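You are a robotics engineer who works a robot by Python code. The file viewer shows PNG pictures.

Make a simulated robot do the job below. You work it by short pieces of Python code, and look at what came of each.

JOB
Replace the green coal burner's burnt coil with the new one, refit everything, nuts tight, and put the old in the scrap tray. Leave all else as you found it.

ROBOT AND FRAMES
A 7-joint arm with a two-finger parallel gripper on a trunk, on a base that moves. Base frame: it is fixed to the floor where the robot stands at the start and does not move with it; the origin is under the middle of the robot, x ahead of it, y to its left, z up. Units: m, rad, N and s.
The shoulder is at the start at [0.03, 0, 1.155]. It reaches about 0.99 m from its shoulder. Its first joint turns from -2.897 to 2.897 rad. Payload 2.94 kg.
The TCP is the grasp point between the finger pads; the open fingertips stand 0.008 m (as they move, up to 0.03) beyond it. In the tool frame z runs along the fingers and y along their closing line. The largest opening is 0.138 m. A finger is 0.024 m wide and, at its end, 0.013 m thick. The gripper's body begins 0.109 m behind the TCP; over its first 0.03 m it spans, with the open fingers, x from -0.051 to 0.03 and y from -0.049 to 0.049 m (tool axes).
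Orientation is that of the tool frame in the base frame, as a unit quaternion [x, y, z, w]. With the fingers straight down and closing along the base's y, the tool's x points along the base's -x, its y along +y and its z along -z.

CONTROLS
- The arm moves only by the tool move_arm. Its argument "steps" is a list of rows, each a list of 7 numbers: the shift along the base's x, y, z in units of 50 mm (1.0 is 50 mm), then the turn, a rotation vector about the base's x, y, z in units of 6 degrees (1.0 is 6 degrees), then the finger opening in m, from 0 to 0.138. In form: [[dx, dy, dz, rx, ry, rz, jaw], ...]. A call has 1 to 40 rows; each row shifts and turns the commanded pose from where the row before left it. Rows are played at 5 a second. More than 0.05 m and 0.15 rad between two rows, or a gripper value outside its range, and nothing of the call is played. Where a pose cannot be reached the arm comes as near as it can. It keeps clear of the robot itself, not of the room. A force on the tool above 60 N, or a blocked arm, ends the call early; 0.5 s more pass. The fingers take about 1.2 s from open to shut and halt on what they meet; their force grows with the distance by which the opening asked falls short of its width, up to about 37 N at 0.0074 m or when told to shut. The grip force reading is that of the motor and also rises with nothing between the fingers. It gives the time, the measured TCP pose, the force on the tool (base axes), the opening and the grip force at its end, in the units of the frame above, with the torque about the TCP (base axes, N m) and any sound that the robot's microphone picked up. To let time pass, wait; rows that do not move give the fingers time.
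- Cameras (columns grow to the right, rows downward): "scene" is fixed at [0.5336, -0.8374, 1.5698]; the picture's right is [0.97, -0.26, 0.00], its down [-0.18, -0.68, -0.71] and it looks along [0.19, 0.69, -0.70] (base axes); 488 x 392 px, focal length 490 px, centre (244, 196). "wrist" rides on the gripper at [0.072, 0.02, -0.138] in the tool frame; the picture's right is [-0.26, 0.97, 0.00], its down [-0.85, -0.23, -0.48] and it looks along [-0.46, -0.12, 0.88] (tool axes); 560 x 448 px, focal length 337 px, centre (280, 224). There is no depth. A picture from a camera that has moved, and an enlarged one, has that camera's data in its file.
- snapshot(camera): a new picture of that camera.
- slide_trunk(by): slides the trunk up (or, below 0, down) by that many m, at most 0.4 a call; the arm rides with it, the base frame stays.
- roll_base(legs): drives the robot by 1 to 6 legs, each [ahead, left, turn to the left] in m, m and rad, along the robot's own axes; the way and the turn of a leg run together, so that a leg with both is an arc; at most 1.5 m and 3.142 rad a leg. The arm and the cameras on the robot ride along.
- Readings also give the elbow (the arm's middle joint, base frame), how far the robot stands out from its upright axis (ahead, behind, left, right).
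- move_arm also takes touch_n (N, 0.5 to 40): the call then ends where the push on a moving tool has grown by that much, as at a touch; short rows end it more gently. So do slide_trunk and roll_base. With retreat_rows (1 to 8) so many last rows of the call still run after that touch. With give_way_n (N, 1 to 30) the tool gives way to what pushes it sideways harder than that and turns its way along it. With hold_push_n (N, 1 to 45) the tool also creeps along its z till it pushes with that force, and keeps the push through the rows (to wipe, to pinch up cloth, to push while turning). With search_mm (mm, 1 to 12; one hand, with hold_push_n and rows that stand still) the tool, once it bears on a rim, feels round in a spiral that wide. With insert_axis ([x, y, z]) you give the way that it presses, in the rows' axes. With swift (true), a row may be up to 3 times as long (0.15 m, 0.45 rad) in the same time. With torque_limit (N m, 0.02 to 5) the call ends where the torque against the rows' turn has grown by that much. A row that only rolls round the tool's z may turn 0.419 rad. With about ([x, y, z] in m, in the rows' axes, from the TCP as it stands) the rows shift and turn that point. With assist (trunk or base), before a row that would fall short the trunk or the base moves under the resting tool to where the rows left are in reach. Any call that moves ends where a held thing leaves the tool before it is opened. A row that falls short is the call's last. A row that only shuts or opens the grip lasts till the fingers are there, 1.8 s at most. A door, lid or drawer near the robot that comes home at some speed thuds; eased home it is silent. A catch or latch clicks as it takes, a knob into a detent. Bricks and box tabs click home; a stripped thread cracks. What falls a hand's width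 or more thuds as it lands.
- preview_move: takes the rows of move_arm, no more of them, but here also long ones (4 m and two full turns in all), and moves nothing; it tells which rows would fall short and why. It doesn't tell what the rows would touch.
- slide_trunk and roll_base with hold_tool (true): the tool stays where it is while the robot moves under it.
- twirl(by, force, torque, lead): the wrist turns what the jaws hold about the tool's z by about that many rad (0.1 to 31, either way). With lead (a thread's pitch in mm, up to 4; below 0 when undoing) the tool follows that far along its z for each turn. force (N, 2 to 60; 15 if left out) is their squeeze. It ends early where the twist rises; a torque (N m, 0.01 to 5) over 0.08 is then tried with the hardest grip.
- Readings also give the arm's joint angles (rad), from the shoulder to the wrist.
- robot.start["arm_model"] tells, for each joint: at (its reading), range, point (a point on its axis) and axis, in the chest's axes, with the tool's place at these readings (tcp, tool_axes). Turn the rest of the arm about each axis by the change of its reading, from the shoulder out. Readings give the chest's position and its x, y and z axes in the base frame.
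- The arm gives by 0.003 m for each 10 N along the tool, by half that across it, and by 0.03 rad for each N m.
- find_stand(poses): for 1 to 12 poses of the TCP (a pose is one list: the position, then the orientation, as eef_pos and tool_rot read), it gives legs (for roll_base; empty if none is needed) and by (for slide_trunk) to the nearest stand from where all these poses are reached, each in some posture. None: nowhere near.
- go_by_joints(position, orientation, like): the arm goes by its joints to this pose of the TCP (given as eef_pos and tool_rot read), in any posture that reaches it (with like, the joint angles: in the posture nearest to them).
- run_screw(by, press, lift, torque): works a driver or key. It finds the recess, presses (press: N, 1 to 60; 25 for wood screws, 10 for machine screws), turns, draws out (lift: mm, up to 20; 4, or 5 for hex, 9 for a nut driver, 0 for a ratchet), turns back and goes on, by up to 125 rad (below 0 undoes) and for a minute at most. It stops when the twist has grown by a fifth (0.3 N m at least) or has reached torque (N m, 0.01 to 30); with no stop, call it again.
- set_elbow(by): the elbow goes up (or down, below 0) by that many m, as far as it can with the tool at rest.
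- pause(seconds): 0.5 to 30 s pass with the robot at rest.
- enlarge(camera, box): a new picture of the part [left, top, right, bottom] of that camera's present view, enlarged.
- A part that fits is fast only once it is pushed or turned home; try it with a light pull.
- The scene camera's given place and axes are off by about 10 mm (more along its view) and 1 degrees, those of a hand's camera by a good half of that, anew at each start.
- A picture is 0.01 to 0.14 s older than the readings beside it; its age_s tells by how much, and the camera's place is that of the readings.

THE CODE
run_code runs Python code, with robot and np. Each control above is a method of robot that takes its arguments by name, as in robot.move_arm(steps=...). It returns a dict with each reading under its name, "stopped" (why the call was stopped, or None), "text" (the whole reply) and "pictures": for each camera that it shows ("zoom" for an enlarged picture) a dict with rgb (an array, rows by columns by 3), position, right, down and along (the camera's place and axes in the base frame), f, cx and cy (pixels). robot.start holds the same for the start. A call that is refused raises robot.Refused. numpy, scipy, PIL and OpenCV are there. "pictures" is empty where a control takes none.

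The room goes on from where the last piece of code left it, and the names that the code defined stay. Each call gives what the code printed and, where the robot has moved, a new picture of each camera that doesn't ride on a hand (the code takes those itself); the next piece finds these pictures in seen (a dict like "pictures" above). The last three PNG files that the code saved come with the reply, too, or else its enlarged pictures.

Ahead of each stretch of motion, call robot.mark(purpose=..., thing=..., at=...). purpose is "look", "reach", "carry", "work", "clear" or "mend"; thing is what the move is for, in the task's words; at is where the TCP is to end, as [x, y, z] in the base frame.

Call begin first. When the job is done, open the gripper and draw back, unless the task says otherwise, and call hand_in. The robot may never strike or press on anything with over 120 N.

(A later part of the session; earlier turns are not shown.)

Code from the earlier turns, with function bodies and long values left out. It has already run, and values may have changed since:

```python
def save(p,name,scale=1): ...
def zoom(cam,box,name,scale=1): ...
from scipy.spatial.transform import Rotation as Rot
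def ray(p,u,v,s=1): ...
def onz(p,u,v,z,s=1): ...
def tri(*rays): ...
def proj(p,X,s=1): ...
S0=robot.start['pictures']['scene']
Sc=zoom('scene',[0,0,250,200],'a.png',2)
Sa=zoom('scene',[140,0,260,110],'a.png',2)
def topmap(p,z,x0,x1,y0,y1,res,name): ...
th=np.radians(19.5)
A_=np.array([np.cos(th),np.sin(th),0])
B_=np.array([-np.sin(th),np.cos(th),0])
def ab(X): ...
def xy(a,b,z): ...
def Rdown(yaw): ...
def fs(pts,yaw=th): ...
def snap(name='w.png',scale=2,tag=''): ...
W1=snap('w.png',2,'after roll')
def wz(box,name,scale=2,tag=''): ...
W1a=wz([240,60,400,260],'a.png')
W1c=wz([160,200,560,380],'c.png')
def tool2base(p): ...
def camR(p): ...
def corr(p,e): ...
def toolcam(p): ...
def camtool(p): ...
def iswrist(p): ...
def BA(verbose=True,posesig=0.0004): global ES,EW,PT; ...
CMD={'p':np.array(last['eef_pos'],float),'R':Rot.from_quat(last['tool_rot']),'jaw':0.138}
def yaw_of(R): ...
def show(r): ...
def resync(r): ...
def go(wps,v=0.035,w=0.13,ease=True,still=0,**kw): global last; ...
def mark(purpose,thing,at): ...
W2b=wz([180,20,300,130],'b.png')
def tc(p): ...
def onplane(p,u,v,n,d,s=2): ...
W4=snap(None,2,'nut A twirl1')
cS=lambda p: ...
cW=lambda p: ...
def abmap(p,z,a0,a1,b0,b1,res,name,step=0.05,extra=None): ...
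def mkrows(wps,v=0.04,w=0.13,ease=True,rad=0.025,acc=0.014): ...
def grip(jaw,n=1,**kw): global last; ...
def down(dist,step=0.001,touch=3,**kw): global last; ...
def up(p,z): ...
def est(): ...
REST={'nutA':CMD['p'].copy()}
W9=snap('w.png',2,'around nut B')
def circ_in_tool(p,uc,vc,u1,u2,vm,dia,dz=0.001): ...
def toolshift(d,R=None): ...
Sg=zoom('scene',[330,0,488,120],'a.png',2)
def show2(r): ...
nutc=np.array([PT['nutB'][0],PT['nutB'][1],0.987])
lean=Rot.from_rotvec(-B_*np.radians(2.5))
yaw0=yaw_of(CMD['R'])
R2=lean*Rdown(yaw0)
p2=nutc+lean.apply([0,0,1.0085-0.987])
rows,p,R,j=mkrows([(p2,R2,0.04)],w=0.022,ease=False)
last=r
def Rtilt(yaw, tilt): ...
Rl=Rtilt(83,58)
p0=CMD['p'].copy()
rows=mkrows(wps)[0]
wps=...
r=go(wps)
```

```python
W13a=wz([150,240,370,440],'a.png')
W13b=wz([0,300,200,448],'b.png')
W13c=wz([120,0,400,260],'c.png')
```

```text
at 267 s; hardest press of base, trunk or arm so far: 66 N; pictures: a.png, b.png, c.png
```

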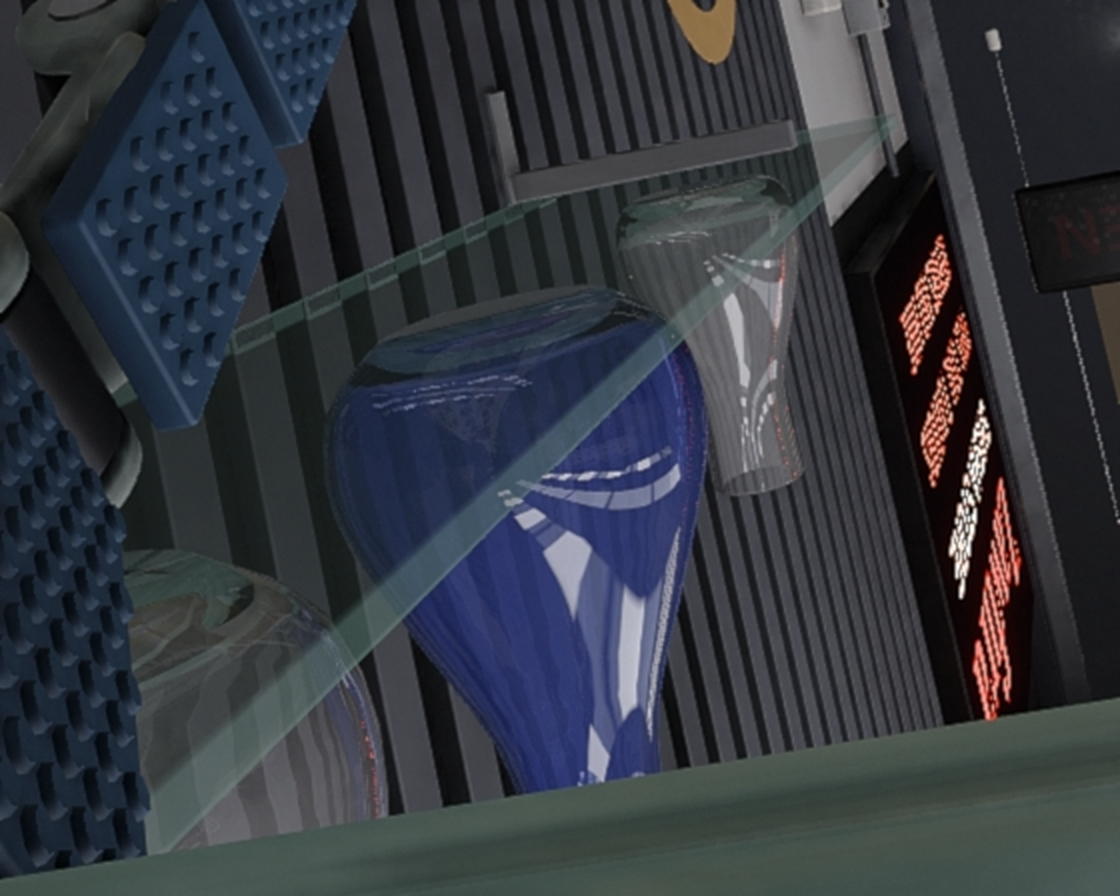

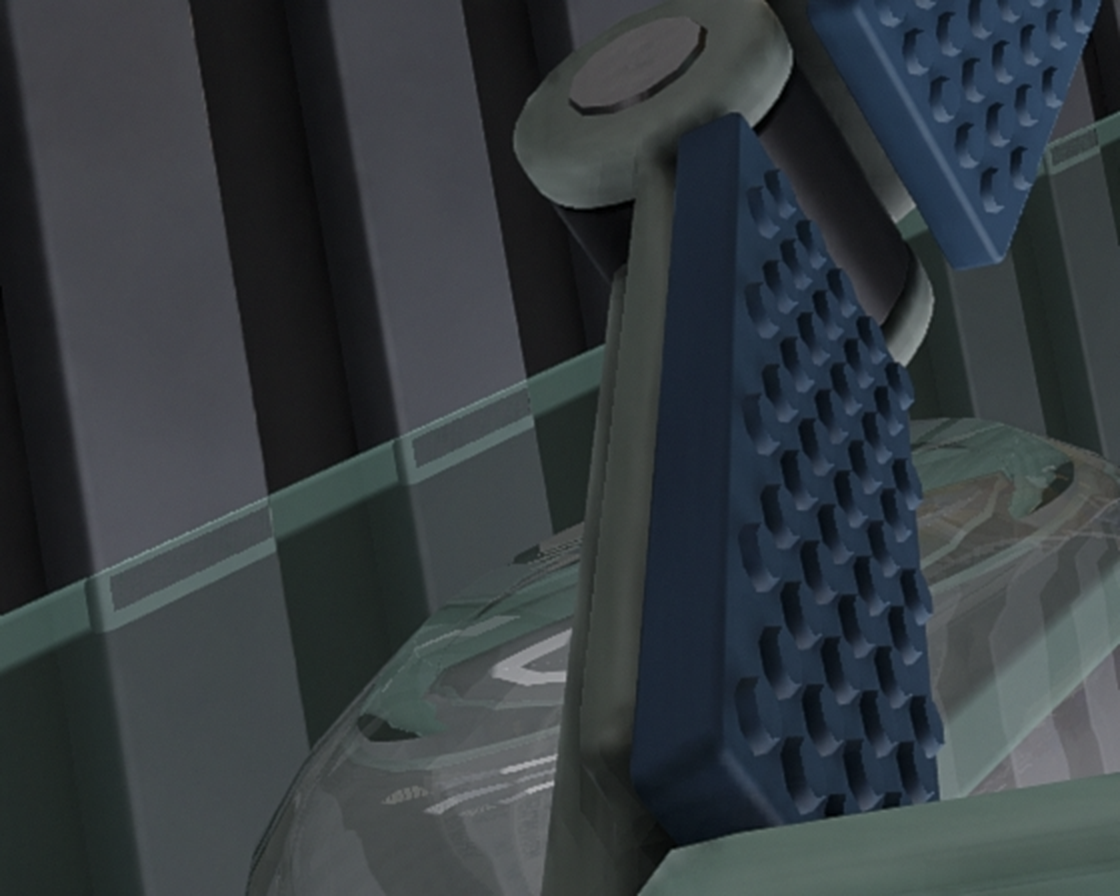

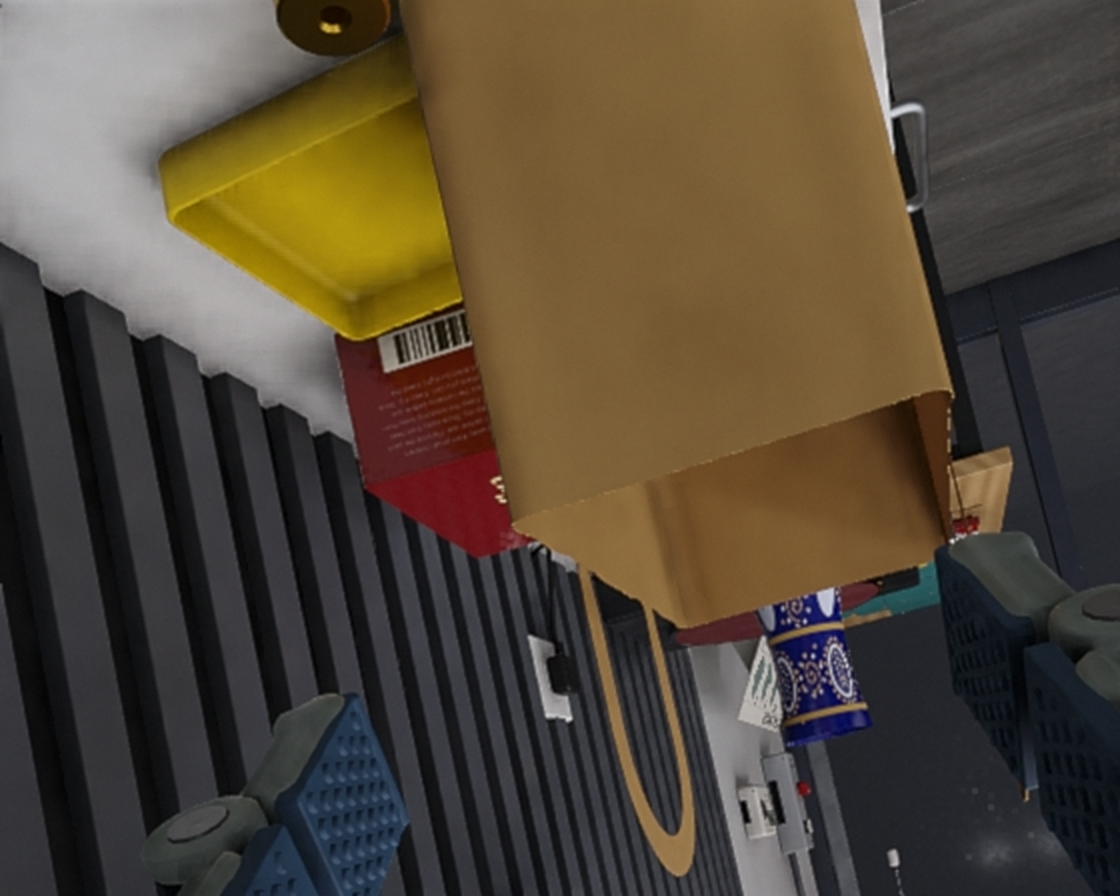

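```python
# wall line from slat feet
print('slats',[ab(onz(cW(W13c),*uv,0.862,2)) for uv in [(40,265),(125,315),(193,353),(256,389),(308,421)]])
print('slats W9',[ab(onz(cW(W9),*uv,0.862,2)) for uv in [(545,727),(640,706),(737,687),(948,646),(1058,623)]])
print('slats W1',[ab(onz(cW(W1c),*uv,0.862,2)) for uv in [(335,562),(440,539),(548,517),(658,493),(772,468),(890,443)]])
for uv in [(88,578),(270,495),(528,380)]:
    print('shelf bottom at wall',ab(onplane(cW(W13b),*uv,A_,0.931)))
print('shelf top at wall',ab(onplane(cW(W13b),275,547,A_,0.931)))
for z in (1.29,1.30,1.305,1.31,1.32):
    print(z,'front bottom edge',[ab(onz(cW(W13a),*uv,z,2)) for uv in [(150,775),(500,468),(670,320)]],'scene',ab(onz(cS(Sg),152,0,z,2)),ab(onz(cS(Sg),975,392,z,2)))
print('front top edge',[ab(onplane(cW(W13a),*uv,A_,0.70)) for uv in [(175,845),(500,517),(700,328)]])
print('bag rear near top',tri(ray(cW(W13c),513,526,2),ray(cS(Sc),709,76,2)),ab(tri(ray(cW(W13c),513,526,2),ray(cS(Sc),709,76,2))[0]))
print('bag front near top',ab(tri(ray(cW(W13c),947,392,2),ray(cS(Sc),487,146,2))[0]))
print('handle',[ab(onplane(cW(W13c),*uv,A_,0.672)) for uv in [(585,572),(648,605),(680,877)]])
print('handle root',ab(tri(ray(cW(W13c),585,570,2),ray(cS(Sc),648,33,2))[0]))
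print('tray rim near back',ab(tri(ray(cW(W13c),168,217,2),ray(cS(Sa),657,485,2))[0]),'far back',ab(tri(ray(cW(W13c),355,340,2),ray(cS(Sa),430,333,2))[0]))
print('red box',ab(tri(ray(cW(W13c),365,487,2),ray(cS(Sa),433,110,2))[0]))
print('tray W4',ab(onz(cW(W4),165,722,0.862,2)),ab(onz(cW(W4),150,768,0.89,2)),ab(onz(cW(W4),72,890,0.89,2)))
```

```text
slats [array([0.9253, 0.0867, 0.862 ]), array([0.9252, 0.1496, 0.862 ]), array([0.9236, 0.2082, 0.862 ]), array([0.9225, 0.2735, 0.862 ]), array([0.9234, 0.3403, 0.862 ])]
slats W9 [array([ 0.9306, -0.2278,  0.862 ]), array([ 0.9274, -0.1657,  0.862 ]), array([ 0.9264, -0.1052,  0.862 ]), array([0.9246, 0.0191, 0.862 ]), array([0.9224, 0.0802, 0.862 ])]
slats W1 [array([ 0.934 , -0.4157,  0.862 ]), array([ 0.9324, -0.353 ,  0.862 ]), array([ 0.932 , -0.2907,  0.862 ]), array([ 0.9305, -0.229 ,  0.862 ]), array([ 0.9289, -0.1672,  0.862 ]), array([ 0.9279, -0.1052,  0.862 ])]
shelf bottom at wall [ 0.931  -0.1351  1.2936]
shelf bottom at wall [ 0.931  -0.1     1.2937]
shelf bottom at wall [ 0.931  -0.0362  1.2944]
shelf top at wall [ 0.931  -0.1007  1.3034]
1.29 front bottom edge [array([ 0.6967, -0.2232,  1.29  ]), array([ 0.6923, -0.1065,  1.29  ]), array([0.6873, 0.017 , 1.29  ])] scene [ 0.7076 -0.5021  1.29  ] [ 0.7132 -0.7075  1.29  ]
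1.3 front bottom edge [array([ 0.7136, -0.201 ,  1.3   ]), array([ 0.7087, -0.0692,  1.3   ]), array([0.703 , 0.0702, 1.3   ])] scene [ 0.6899 -0.5189  1.3   ] [ 0.6953 -0.7168  1.3   ]
1.305 front bottom edge [array([ 0.722, -0.19 ,  1.305]), array([ 0.7169, -0.0506,  1.305 ]), array([0.7109, 0.0968, 1.305 ])] scene [ 0.6811 -0.5272  1.305 ] [ 0.6864 -0.7214  1.305 ]
1.31 front bottom edge [array([ 0.7305, -0.1789,  1.31  ]), array([ 0.725, -0.032,  1.31 ]), array([0.7187, 0.1234, 1.31  ])] scene [ 0.6723 -0.5356  1.31  ] [ 0.6775 -0.726   1.31  ]
1.32 front bottom edge [array([ 0.7474, -0.1567,  1.32  ]), array([0.7414, 0.0053, 1.32  ]), array([0.7344, 0.1766, 1.32  ])] scene [ 0.6546 -0.5524  1.32  ] [ 0.6596 -0.7353  1.32  ]
front top edge [array([ 0.7   , -0.2165,  1.3023]), array([ 0.7   , -0.0942,  1.3033]), array([0.7   , 0.092 , 1.3083])]
bag rear near top (array([0.6492, 0.1736, 1.1026]), [0.0011, 0.0011]) [ 0.6699 -0.0531  1.1026]
bag front near top [ 0.5359 -0.061   1.1037]
handle [array([0.672 , 0.0301, 1.1022]), array([0.672 , 0.1358, 1.0983]), array([0.672 , 0.0763, 1.2247])]
handle root [0.6651 0.0079 1.1061]
tray rim near back [0.8762 0.128  0.8333] far back [0.8043 0.1729 0.9045]
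red box [0.8296 0.2037 0.9743]
tray W4 [0.6857 0.0328 0.862 ] [0.6793 0.0342 0.89  ] [0.6723 0.1815 0.89  ]
at 267 s; hardest press of base, trunk or arm so far: 66 N; pictures: none, as the robot has not moved
```

```python
S2=robot.snapshot(camera='scene')['pictures']['scene']
Sl=zoom('scene',[30,0,150,110],'a.png',2)
_=abmap(cS(Sl),0.862,0.45,0.95,0.05,0.85,0.0008,'b.png')
print('bag far front foot',ab(onz(cS(Sc),395,345,0.862,2)))
print('bag far rear top',ab(onz(cW(W13c),686,627,1.102,2)))
print(robot.start['arm_model'].keys())
```

```text
bag far front foot [0.5291 0.1781 0.862 ]
bag far rear top [0.6668 0.1949 1.102 ]
dict_keys(['at', 'range', 'point', 'axis', 'slides', 'tcp', 'tool_axes'])
at 267 s; hardest press of base, trunk or arm so far: 66 N; pictures: a.png, b.png
```

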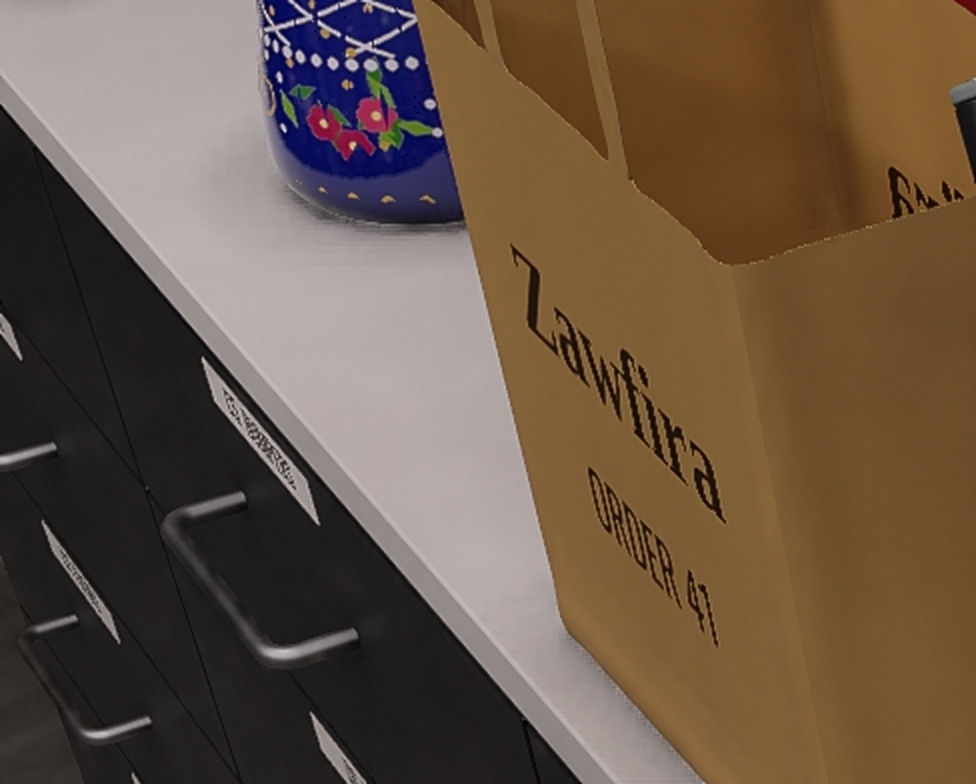

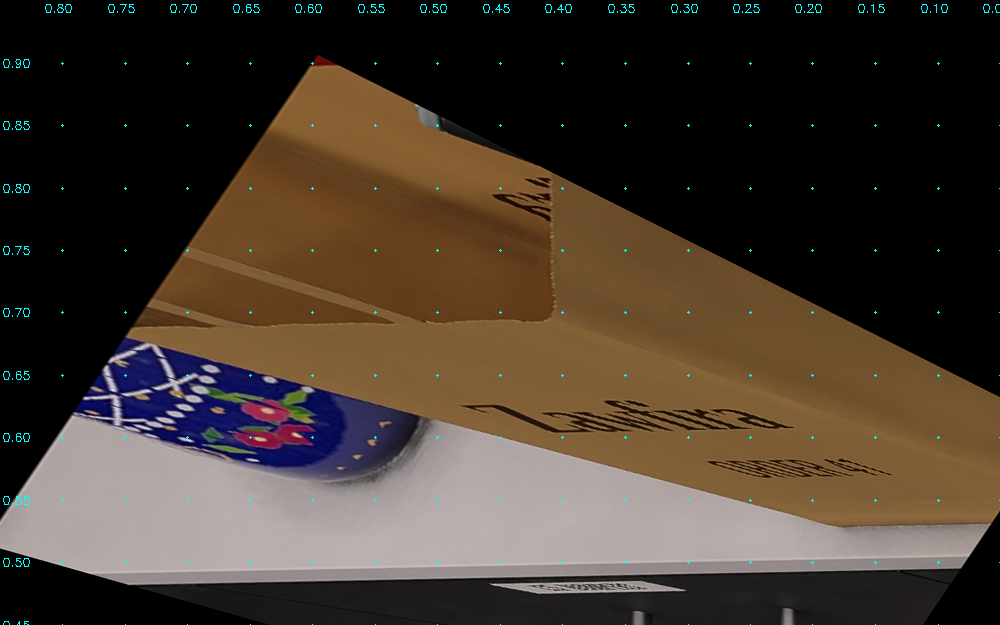

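```python
R0=Rot.from_quat(robot.start['tool_rot']); p00=np.array(robot.start['eef_pos'])+np.array([-0.0005,-0.001,0.0005])
def totool0(X): return R0.inv().apply(X-p00)
for k,uv in {'block bot outer near':(366,155),'block top outer near':(347,30)}.items():
    print(k,totool0(onplane(cS(Sc),*uv,[1,0,0],p00[0]+0.051)))
print('block bot inner',totool0(onplane(cS(Sc),310,160,[1,0,0],p00[0]+0.03)))
for k,uv in {'body bl':(133,240),'body br':(310,222),'body tl':(83,75),'body tr':(270,55)}.items():
    print(k,totool0(onplane(cS(Sc),*uv,[0,1,0],p00[1]-0.049)))
for k,uv in {'knuckle2':(256,402),'knuckle1':(285,502),'tip':(310,572)}.items():
    print(k,totool0(onplane(cS(Sc),*uv,[1,0,0],p00[0])))
# burner base corners
print('base back +b',ab(tri(ray(cW(W9),656,502,2),(xy(0.75,-0.125,0.0),np.array([0,0,1.])))[0]))
for z in (0.906,0.908,0.91):
    print(z,ab(onz(cW(W9),657,503,z,2)),ab(onz(cW(W9),566,41,z,2)),ab(onz(cW(W4),393,118,z,2)),ab(onz(cW(W1a),441,797,z,2)),ab(onz(cW(W1a),268,122,z,2)),ab(onz(cW(W2b),140,588,z,2)))
print('board top',ab(tri(ray(cW(W1),347,806,2),ray(cS(S0),315,80,1))[0]),tri(ray(cW(W1),347,806,2),ray(cS(S0),315,80,1))[1])
print('redbox far foot',ab(onz(cW(W1c),275,512,0.862,2)))
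print('side rim A',[ab(onz(cW(W2b),*uv,0.9755,2)) for uv in [(462,385),(910,715)]],'side rim B',[ab(onz(cW(W9),*uv,0.9755,2)) for uv in [(423,170),(548,590)]])
AM=robot.start['arm_model']
def FK(q):
    R=np.eye(3);t=np.zeros(3);pts=[];axs=[]
    for i in range(7):
        ax=np.array(AM['axis'][i],float);ax/=np.linalg.norm(ax);pt=np.array(AM['point'][i])
        pts.append(R@pt+t);axs.append(R@ax)
        Ri=Rot.from_rotvec(ax*(q[i]-AM['at'][i])).as_matrix()
        t=R@(pt-Ri@pt)+t;R=R@Ri
    return np.array(pts),np.array(axs),R@np.array(AM['tcp'])+t,R@np.array(AM['tool_axes']).T
def FKw(q,r=None):
    r=last if r is None else r
    C=np.array(r['chest axes']).T;c=np.array(r['chest position'])
    pts,axs,p,R=FK(q); return pts@C.T+c,axs@C.T,C@p+c,C@R
pts,axs,p,R=FKw(last['joint angles']); print(p,last['eef_pos'],pts[3],last['elbow'])
```

```text
block bot outer near [-0.0513 -0.0607 -0.1444]
block top outer near [-0.0513 -0.0132 -0.1663]
block bot inner [-0.0303 -0.0286 -0.1296]
body bl [ 0.0304 -0.049  -0.1189]
body br [-0.0271 -0.049  -0.1174]
body tl [ 0.0286 -0.049  -0.176 ]
body tr [-0.0284 -0.049  -0.1758]
knuckle2 [-0.0002 -0.0973 -0.0807]
knuckle1 [-0.0001 -0.1009 -0.0418]
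tip [-0.     -0.0939 -0.0053]
base back +b [ 0.75   -0.1263  0.9099]
0.906 [ 0.7532 -0.1273  0.906 ] [ 0.575  -0.1223  0.906 ] [ 0.7437 -0.3446  0.906 ] [ 0.7477 -0.3468  0.906 ] [ 0.5697 -0.3412  0.906 ] [ 0.569  -0.3421  0.906 ]
0.908 [ 0.7519 -0.1273  0.908 ] [ 0.5751 -0.1223  0.908 ] [ 0.7434 -0.345   0.908 ] [ 0.7465 -0.3466  0.908 ] [ 0.5695 -0.341   0.908 ] [ 0.5692 -0.3416  0.908 ]
0.91 [ 0.7506 -0.1273  0.91  ] [ 0.5752 -0.1224  0.91  ] [ 0.7431 -0.3453  0.91  ] [ 0.7454 -0.3464  0.91  ] [ 0.5693 -0.3408  0.91  ] [ 0.5695 -0.3411  0.91  ]
board top [ 0.7206 -0.4285  1.1259] [0.0005, 0.0005]
redbox far foot [ 0.8881 -0.4381  0.862 ]
side rim A [array([ 0.5914, -0.2987,  0.9755]), array([ 0.6316, -0.2986,  0.9755])] side rim B [array([ 0.5956, -0.1648,  0.9755]), array([ 0.7318, -0.17  ,  0.9755])]
[ 0.6454 -0.0251  1.1995] [0.6459, -0.0239, 1.1996] [ 0.3785 -0.1881  1.4811] [0.3773, -0.1877, 1.4815]
at 267 s; hardest press of base, trunk or arm so far: 66 N; pictures: none, as the robot has not moved
```

```python
def leanR(yaw,deg,az=0):
    # yaw (deg, rel. to counter normal); whole tool leaned by deg so that the wrist goes toward -a (turned by az)
    ax=Rot.from_euler('z',np.radians(az)).apply(-B_)
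    return Rot.from_rotvec(ax*np.radians(deg))*Rdown(th+np.radians(yaw))
def WC(p,R): return np.array(p)+R.apply([0,0,-0.272])
def sync(k=1.0):
    e,_=est(); CMD['p']=CMD['p']+k*(e-CMD['p']); return e
sync()
RB=leanR(30,2.0)
topB=np.array([PT['nutB'][0],PT['nutB'][1],0.9937])
pB=topB-RB.apply([0,0,0.0185])
print(ab(pB),ab(WC(pB,RB)))
wps=[(xy(0.625,-0.16,1.075),leanR(30,4.0),0.044),(up(pB,1.05)-0.002*A_,leanR(30,2.5),0.044,0.03),(pB,RB,0.044,0.015)]
mark('reach','left nut',pB)
r=go(wps,still=1); show2(r)
W14a=wz([225,155,355,275],'a.png'); print(ab(est()[0]))
```

```text
[ 0.6613 -0.14    1.0122] [ 0.6518 -0.14    1.284 ]
t 270.4 stop: None | pos [0.6695 0.0876 1.0136] ab [ 0.6603 -0.1409  1.0136] err(mm) [-0.6 -1.2  1.4] yaw-th 30.0 roterr [ 0.002 -0.001 -0.001] 
   F [0.2, 0.2, 0.1] T [0.0, 0.04, 0.0] w 0.0433 gf 0.1 q [0.41, 0.401, 0.579, 1.925, -0.291, 0.86, -0.215]
   > joints allow a turn about the tool's z of: [4.363, -3.491]
   > hardest press of base, trunk or arm so far: 66 N
   > stops so far: 1
   chest [ 0.1768 -0.1681  1.1585] zaxis [-0.0001  0.      1.    ] elbow [ 0.3663 -0.2193  1.48  ]
[ 0.6602 -0.1404  1.0137]
at 270 s; hardest press of base, trunk or arm so far: 66 N; pictures: scene, a.png
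```

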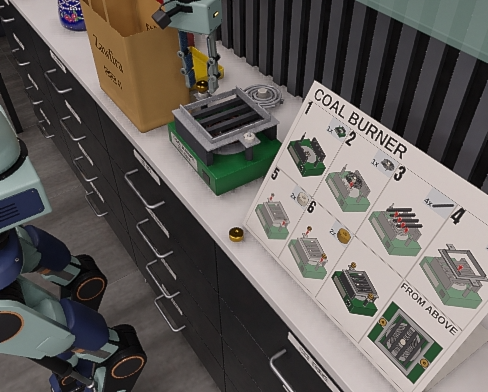

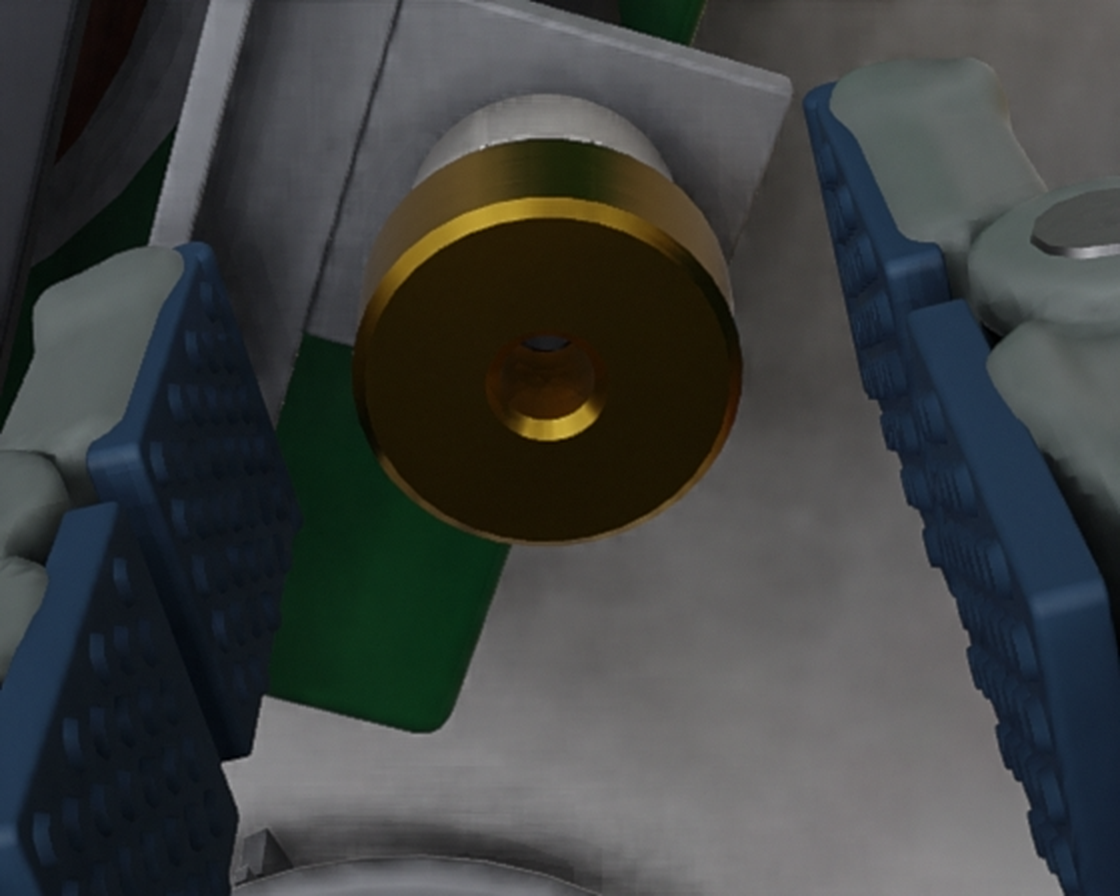

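```python
nt=onplane(tc(W14a),546.5,385.5,[0,0,1],0.0203); print(nt)
r=go([(CMD['p']+toolshift([nt[0]*0.8,nt[1],0.002]),None,0.034)],v=0.02)
mark('work','left nut',CMD['p'])
r=robot.twirl(by=-6.2,force=20,lead=-1.0); last=r; show(r); show2(r)
print('WC',ab(WC(r['eef_pos'],Rot.from_quat(r['tool_rot']))))
W15a=wz([225,155,355,275],'a.png')
```

```text
[-0.0012 -0.0003  0.0203]
t 271.0 stop: None | pos [0.6709 0.0886 1.0103] ab [ 0.662  -0.1404  1.0103] err(mm) [-0.1 -0.8  0.1] yaw-th 30.0 roterr [ 0.002 -0.001 -0.001] 
   F [-0.1, 0.2, 0.5] T [-0.01, 0.01, 0.04] w 0.0337 gf 0.0 q [0.405, 0.41, 0.576, 1.923, -0.297, 0.855, -0.209]
   > joints allow a turn about the tool's z of: [4.363, -3.491]
   > hardest press of base, trunk or arm so far: 66 N
   > stops so far: 1
t 292.8 stop: None | pos [0.671  0.0889 1.0125] ab [ 0.6622 -0.1402  1.0125] err(mm) [ 0.  -0.5  2.3] yaw-th -154.6 roterr [-0.085 -0.052  3.06 ] 
   F [-0.4, 0.1, -0.8] T [0.04, -0.02, 0.0] w 0.0413 gf 0.0 q [0.834, 0.682, 1.194, 1.916, -0.74, 1.037, -2.915]
   > mean force: [0.09, -0.02, -0.09]
   > hardest press of base, trunk or arm so far: 66 N
   > stops so far: 1
   > fingers rolled: -6.196
   > strokes: 3
   chest [ 0.177  -0.168   1.1584] zaxis [0. 0. 1.] elbow [ 0.3866 -0.3235  1.43  ]
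WC [ 0.6542 -0.1439  1.2844]
at 293 s; hardest press of base, trunk or arm so far: 66 N; pictures: scene, a.png
```

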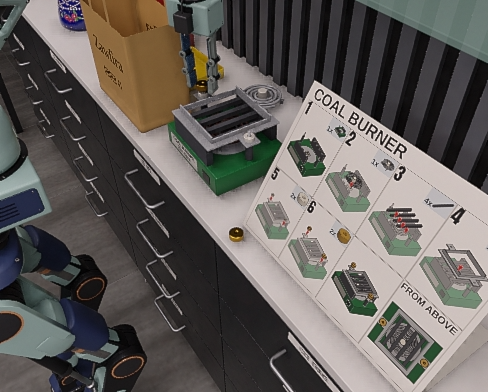

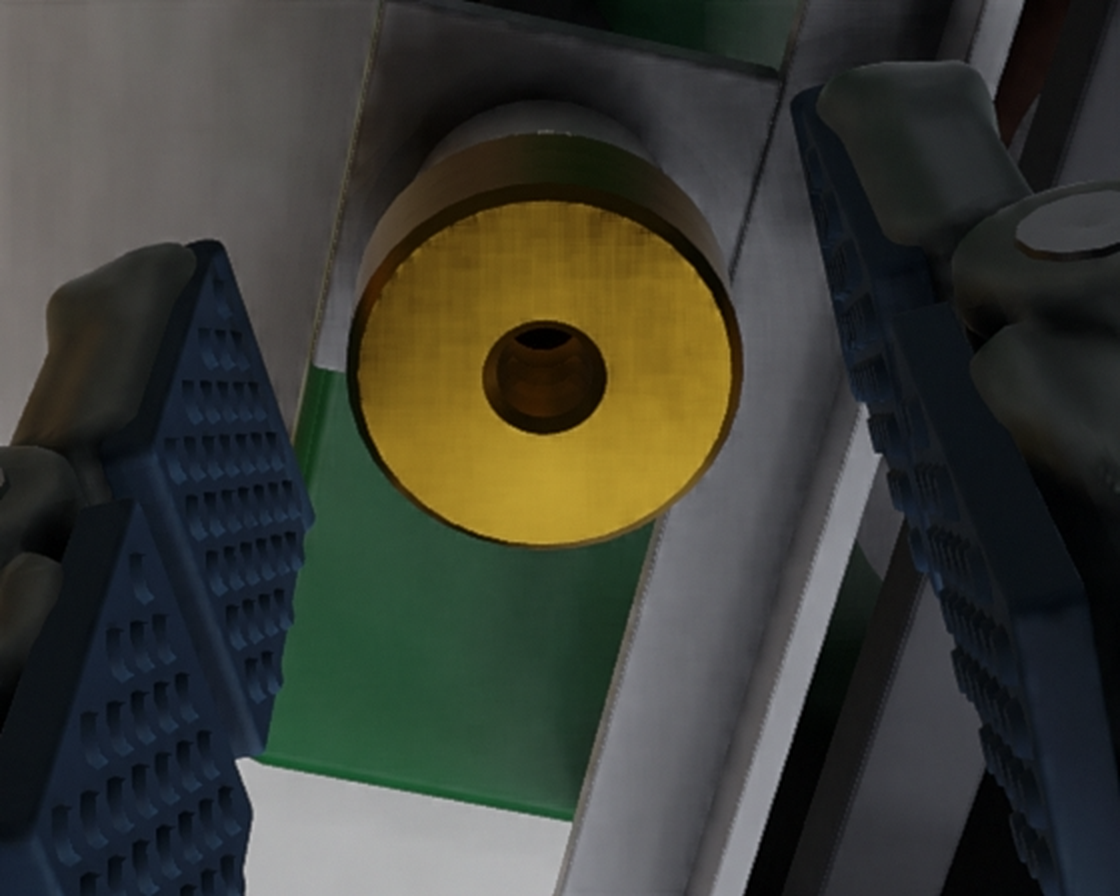

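```python
for i in range(4):
    r=robot.twirl(by=-6.2,force=20,lead=-1.0); last=r; show(r)
    wc=ab(WC(r['eef_pos'],Rot.from_quat(r['tool_rot']))); print('WC',wc)
    if r['stopped'] or 'leant' in r['text'] or wc[0]>0.6565: break
W16a=wz([225,155,355,275],'a.png')
Sx=zoom('scene',[170,60,240,120],'b.png',2)
```

```text
t 308.5 stop: it has come off its thread and is still held | pos [0.6695 0.0887 1.0184] ab [ 0.6607 -0.1399  1.0184] err(mm) [-1.5 -0.7  8.2] yaw-th -154.5 roterr [-0.091 -0.054  3.061] 
   F [0.3, -0.4, -1.0] T [0.01, -0.05, 0.0] w 0.0275 gf 37.4 q [0.859, 0.693, 1.237, 1.915, -0.757, 1.063, -2.901]
   > hardest press of base, trunk or arm so far: 66 N
   > stops so far: 1
   > fingers rolled: -3.142
   > strokes: 2
   > stopped: it has come off its thread and is still held
WC [ 0.6516 -0.1436  1.2902]
at 309 s; hardest press of base, trunk or arm so far: 66 N; pictures: scene, a.png, b.png
```

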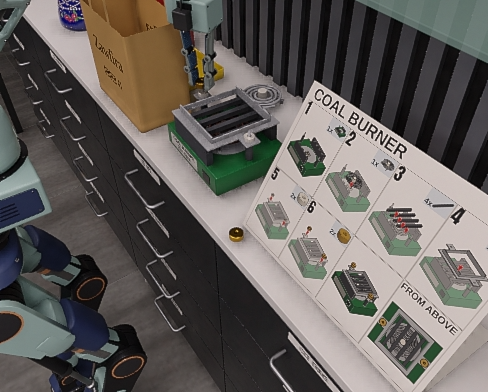

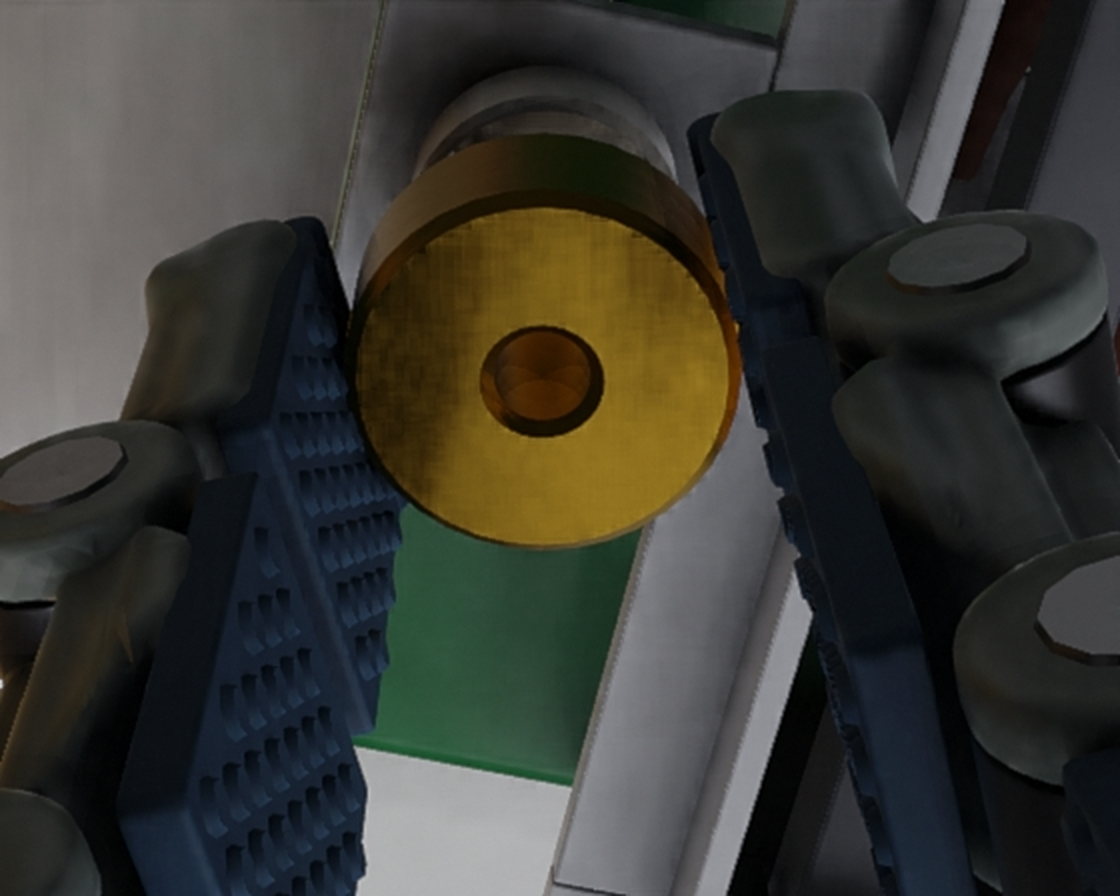

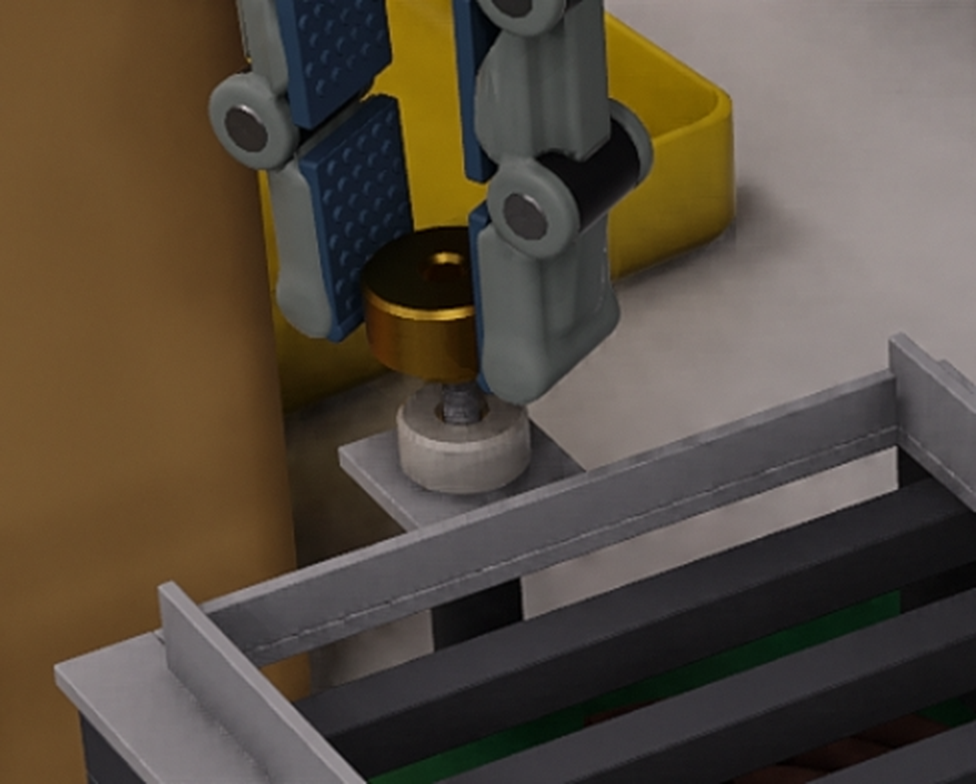

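```python
MAB=np.array([A_,B_,[0,0,1]])
def sdbox(P,lo,hi):
    lo=np.array(lo);hi=np.array(hi);q=np.abs(P-(lo+hi)/2)-(hi-lo)/2
    return np.linalg.norm(np.maximum(q,0),axis=1)+np.minimum(q.max(axis=1),0)
def sdboard(P):
    n1=np.array([-0.261,0,0.15]);n1/=np.linalg.norm(n1);n2=np.array([0.264,0,0.0434]);n2/=np.linalg.norm(n2)
    d=np.stack([(P-[0.569,0,0.865])@n1,(P-[0.766,0,0.862])@n2,P[:,1]+0.4285,P[:,2]-1.128],1)
    d2=np.stack([np.maximum(np.maximum(d[:,0],d[:,1]),d[:,3]),d[:,2]],1)
    return np.linalg.norm(np.maximum(d2,0),axis=1)+np.minimum(d2.max(axis=1),0)
def sdcyl(P,c,r,z1):
    d=np.stack([np.linalg.norm(P[:,:2]-c,axis=1)-r,P[:,2]-z1],1); return np.linalg.norm(np.maximum(d,0),axis=1)+np.minimum(d.max(axis=1),0)
def shear(P): Q=P.copy();Q[:,0]+=0.018*(P[:,1]+0.14);return Q
OBST={'shelf':lambda P:sdbox(shear(P),[0.699,-2,1.2935],[1,2,1.3035]),'vases':lambda P:sdbox(P,[0.72,-2,1.3],[1,2,1.6]),
'bag':lambda P:sdbox(P,[0.53,-0.062,0.8],[0.672,0.195,1.104]),'handles':lambda P:sdbox(P,[0.53,0.0,0.8],[0.674,0.14,1.228]),
'board':sdboard,'red1':lambda P:sdbox(P,[0.79,-0.7,0.8],[0.92,-0.438,0.975]),'red2':lambda P:sdbox(P,[0.7,0.2,0.8],[0.835,0.4,0.975]),
'base':lambda P:sdbox(P,[0.569,-0.347,0.8],[0.751,-0.122,0.909]),
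'fwall':lambda P:sdbox(P,[0.574,-0.312,0.8],[0.594,-0.154,0.96]),'bwall':lambda P:sdbox(P,[0.724,-0.315,0.8],[0.744,-0.158,0.96]),
'studA':lambda P:np.minimum(sdcyl(P,[0.6565,-0.328],0.003,0.986),sdcyl(P,[0.6565,-0.328],0.008,0.96)),
'studB':lambda P:np.minimum(sdcyl(P,[0.662,-0.14],0.003,0.986),sdcyl(P,[0.662,-0.14],0.008,0.96)),
'wall':lambda P:0.928-shear(P)[:,0],'counter':lambda P:sdbox(P,[0.505,-2,0],[1,2,0.862])}
def tipoff(w): return np.interp(w,[0,0.028,0.044,0.09,0.12,0.138],[0.030,0.030,0.029,0.0225,0.015,0.008])
def boxpts(lo,hi,n=4):
    g=[np.linspace(lo[i],hi[i],n) for i in range(3)]; return np.array(np.meshgrid(*g)).reshape(3,-1).T
def handpts(w):
    t=tipoff(w);h=w/2;F=[];K=[]
    for s in (1,-1):
        for x in (-0.012,0,0.012):
            F+=[(x,s*h,t),(x,s*(h+0.013),t-0.002),(x,s*(h+0.015),t-0.015),(x,s*h,t-0.015),(x,s*(h+0.018),t-0.028)]
        for x in (-0.016,0.016):
            K+=[(x,s*(h+0.024),t-0.035),(x,s*(h+0.029),t-0.045),(x,s*(h+0.024),t-0.06),(x,s*(h+0.03),t-0.08),(x,s*h,t-0.04),(x,s*h,t-0.08)]
    return {'finger':(np.array(F),0),'knuckle':(np.array(K),0),'body':(boxpts([-0.03,-0.049,-0.176],[0.03,0.049,-0.112]),0),
      'block':(boxpts([-0.052,-0.032,-0.172],[-0.03,0.032,-0.125]),0),'cam':(np.array([[0.08,0.022,-0.152]]),0.026),
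      'link7':(np.array([[0,0,z] for z in np.linspace(-0.19,-0.26,5)]),0.036),'WC':(np.array([[0,0,-0.272]]),0.04)}
def check(wps,held=None,lim=0.012,skip=(),**kw):
    rows,_,_,_=mkrows(wps,**kw); p=CMD['p'].copy();R=CMD['R'];best={}
    for i,row in enumerate(rows):
        for f in range(3):
            p=p+np.array(row[:3])*0.05/3;R=Rot.from_rotvec(np.radians(np.array(row[3:6])*6)/3)*R
            H=handpts(row[6] if row[6]>0 else CMD.get('w',0.028))
            if held is not None: H['held']=(held,0)
            for k,(P,rr_) in H.items():
                Q=(R.apply(P)+p)@MAB.T
                for o,fn in OBST.items():
                    d=fn(Q).min()-rr_
                    if d<best.get((k,o),(9,))[0]: best[(k,o)]=(d,i)
    print(len(rows),'rows;',{f'{k[0]}-{k[1]}':(round(v[0]*1000),v[1]) for k,v in best.items() if v[0]<lim and k not in skip},'|',robot.preview_move(steps=rows)['text'][:300])
    return rows
def cylpts(r_,z0,z1): return np.array([(r_*np.cos(t),r_*np.sin(t),z) for t in np.linspace(0,2*np.pi,12,endpoint=False) for z in (z0,z1)]+[(0,0,z1)])
resync(last); CMD['jaw']=0.0; sync()
p0=CMD['p'].copy()
restNB=xy(0.562,-0.387,0.899)
wps=[(up(p0,1.036)-0.002*A_,None,None,0.012),(xy(0.61,-0.22,1.055),leanR(165,1)),(xy(0.565,-0.385,1.03),leanR(110,0)),(up(restNB,0.95),leanR(90,0)),(restNB,None)]
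_=check(wps,cylpts(0.014,0.0175,0.0315),lim=0.02)
```

```text
20 rows; {'finger-studB': (12, 0), 'finger-counter': (7, 19), 'link7-shelf': (13, 0), 'WC-shelf': (8, 0), 'held-studB': (4, 0), 'held-counter': (6, 19)} | every row is in reach
at 309 s; hardest press of base, trunk or arm so far: 66 N; pictures: scene
```

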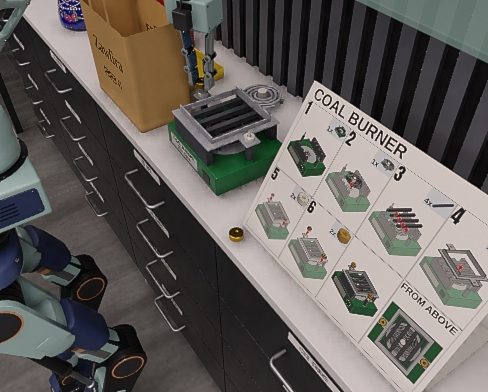

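```python
_show=show
def show(r):
    e=np.array(r['eef_pos']); Rm=Rot.from_quat(r['tool_rot'])
    print('t',r['time_s'],'ab',ab(e),'err(mm)',np.round(ab(e-CMD['p'])*1000,1),'yaw %.1f'%np.degrees(yaw_of(Rm)-th),'roterr',np.round((Rm*CMD['R'].inv()).as_rotvec(),3),'WC',np.round(ab(WC(e,Rm)),3),'elb',np.round(ab(r['elbow']),3),
      '\n   F',np.round(ab(r['wrist_force']),1),'T',np.round(ab(r['wrist_torque']),2),'w',r['width'],'gf',r['gripper_force'],'q',r['joint angles'])
    std=('time_s','eef_pos','tool_rot','wrist_force','wrist_torque','width','gripper_force','joint angles','elbow','trunk travel','robot x','stands out','chest','stops so far','joints allow','hardest press of base, trunk or arm so far: 66 N')
    for l in r['text'].split('\n'):
        if l.strip() and not l.startswith(std): print('   >',l)
def ok(r): return not r['stopped'] and 'leant' not in r['text'] and 'short' not in r['text']
mark('carry','left nut',up(restNB,0.894))
r=go(wps)
if ok(r):
    sync()
    r=down(0.010,0.001,3); sync(); print(ab(CMD['p']))
Sx=zoom('scene',[180,60,320,230],'b.png',2)
W17a=wz([225,155,355,275],'a.png')
```

```text
t 312.9 ab [ 0.565  -0.3852  0.8974] err(mm) [ 3.   1.8 -1.6] yaw 90.1 roterr [-0.003  0.002  0.002] WC [ 0.566 -0.385  1.169] elb [ 0.335 -0.361  1.436] 
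   F [ 1.1  0.6 -0.9] T [-0.01  0.01  0.04] w 0.0275 gf 37.7 q [1.072, 0.625, 0.646, 2.075, -0.632, 0.644, -1.574]
t 314.7 ab [ 0.5626 -0.386   0.8934] err(mm) [-2.4 -1.4  5.6] yaw 90.1 roterr [-0.003  0.002  0.002] WC [ 0.563 -0.385  1.165] elb [ 0.335 -0.366  1.432] 
   F [-0.4  0.4  0.3] T [ 0.03  0.01 -0.01] w 0.0275 gf 37.1 q [1.072, 0.63, 0.637, 2.08, -0.639, 0.632, -1.574]
   > stopped in row 6: the force on the tool changed by as much as was asked; the commanded pose now lies on the row's line, as far along as the tool got
[ 0.5629 -0.386   0.8939]
at 315 s; hardest press of base, trunk or arm so far: 66 N; pictures: scene, b.png, a.png
```

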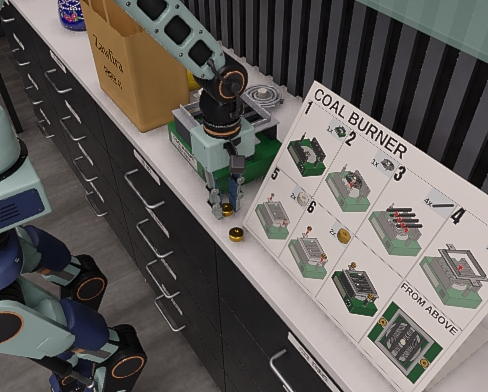

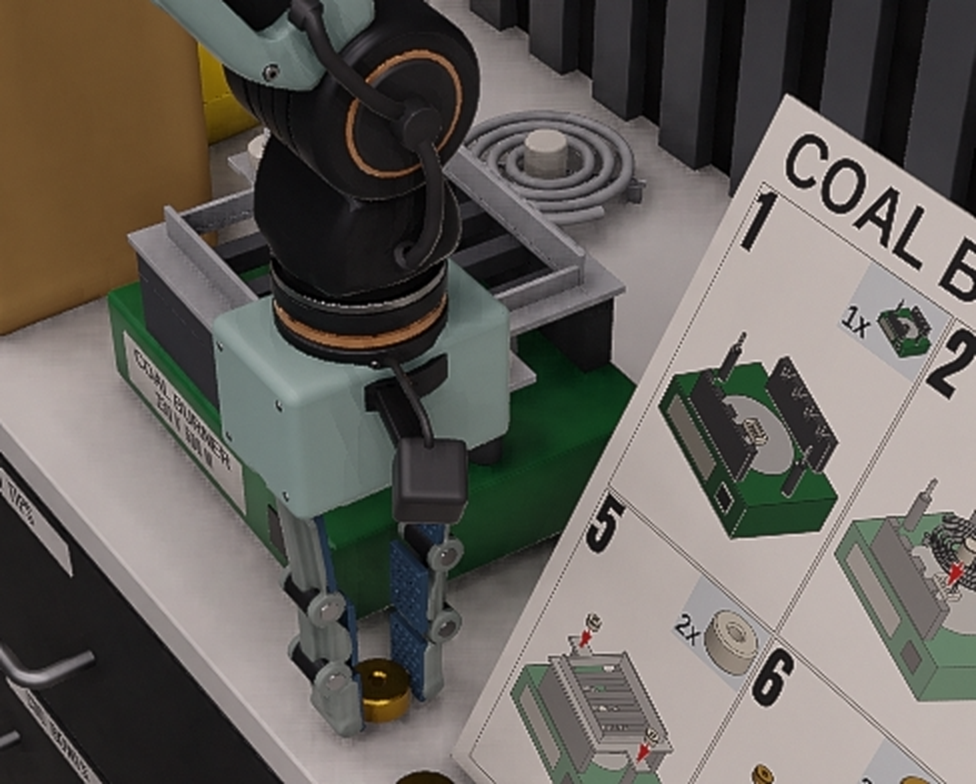

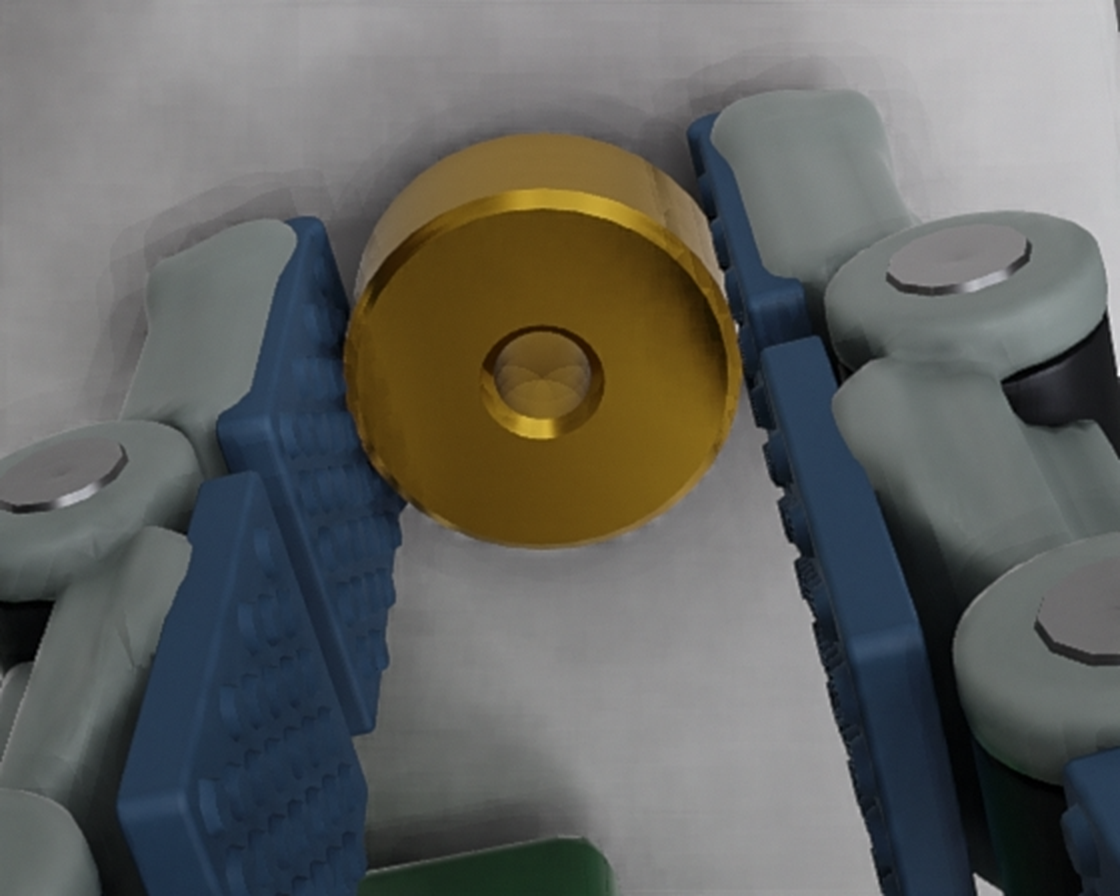

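```python
REST['nutB']=CMD['p'].copy()
mark('clear','left nut',up(CMD['p'],0.96))
r=grip(0.038)
W18a=wz([225,155,355,275],None)
sA=up(PT['nutA'],0.9955)
wps=[(up(CMD['p'],1.0),None,0.036),(xy(0.62,-0.35,1.04),None),(up(sA,1.035),None,0.034),(sA,None,None,0.015)]
_=check(wps)
mark('reach','right spacer',sA)
r=go(wps,still=2)
W19a=wz([225,155,355,275],'a.png'); print(ab(est()[0]))
Sx=zoom('scene',[215,95,285,155],'b.png',2)
```

```text
t 315.2 ab [ 0.5627 -0.3862  0.8934] err(mm) [-0.3 -0.2 -0.5] yaw 90.1 roterr [-0.003  0.002  0.002] WC [ 0.564 -0.386  1.165] elb [ 0.335 -0.366  1.432] 
   F [-0.9 -0.1 -0.4] T [-0.   -0.01  0.  ] w 0.0375 gf 0.1 q [1.072, 0.63, 0.637, 2.08, -0.639, 0.632, -1.574]
   > mean force: [0.09, -0.23, 0.02]
10 rows; {'finger-studA': (11, 9), 'finger-counter': (6, 0), 'link7-shelf': (12, 7), 'WC-shelf': (6, 7)} | every row is in reach
t 317.9 ab [ 0.6559 -0.3276  0.9943] err(mm) [-0.7  0.2 -1.2] yaw 89.7 roterr [ 0.002  0.003 -0.005] WC [ 0.656 -0.329  1.266] elb [ 0.356 -0.328  1.445] 
   F [ 0.1  0.4 -0.8] T [-0.03 -0.01  0.  ] w 0.0338 gf 0.2 q [0.935, 0.579, 0.785, 1.822, -0.492, 0.949, -1.51]
   > mean force: [0.31, -0.36, 0.09]
[ 0.6554 -0.3281  0.9949]
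at 318 s; hardest press of base, trunk or arm so far: 66 N; pictures: scene, a.png, b.png
```

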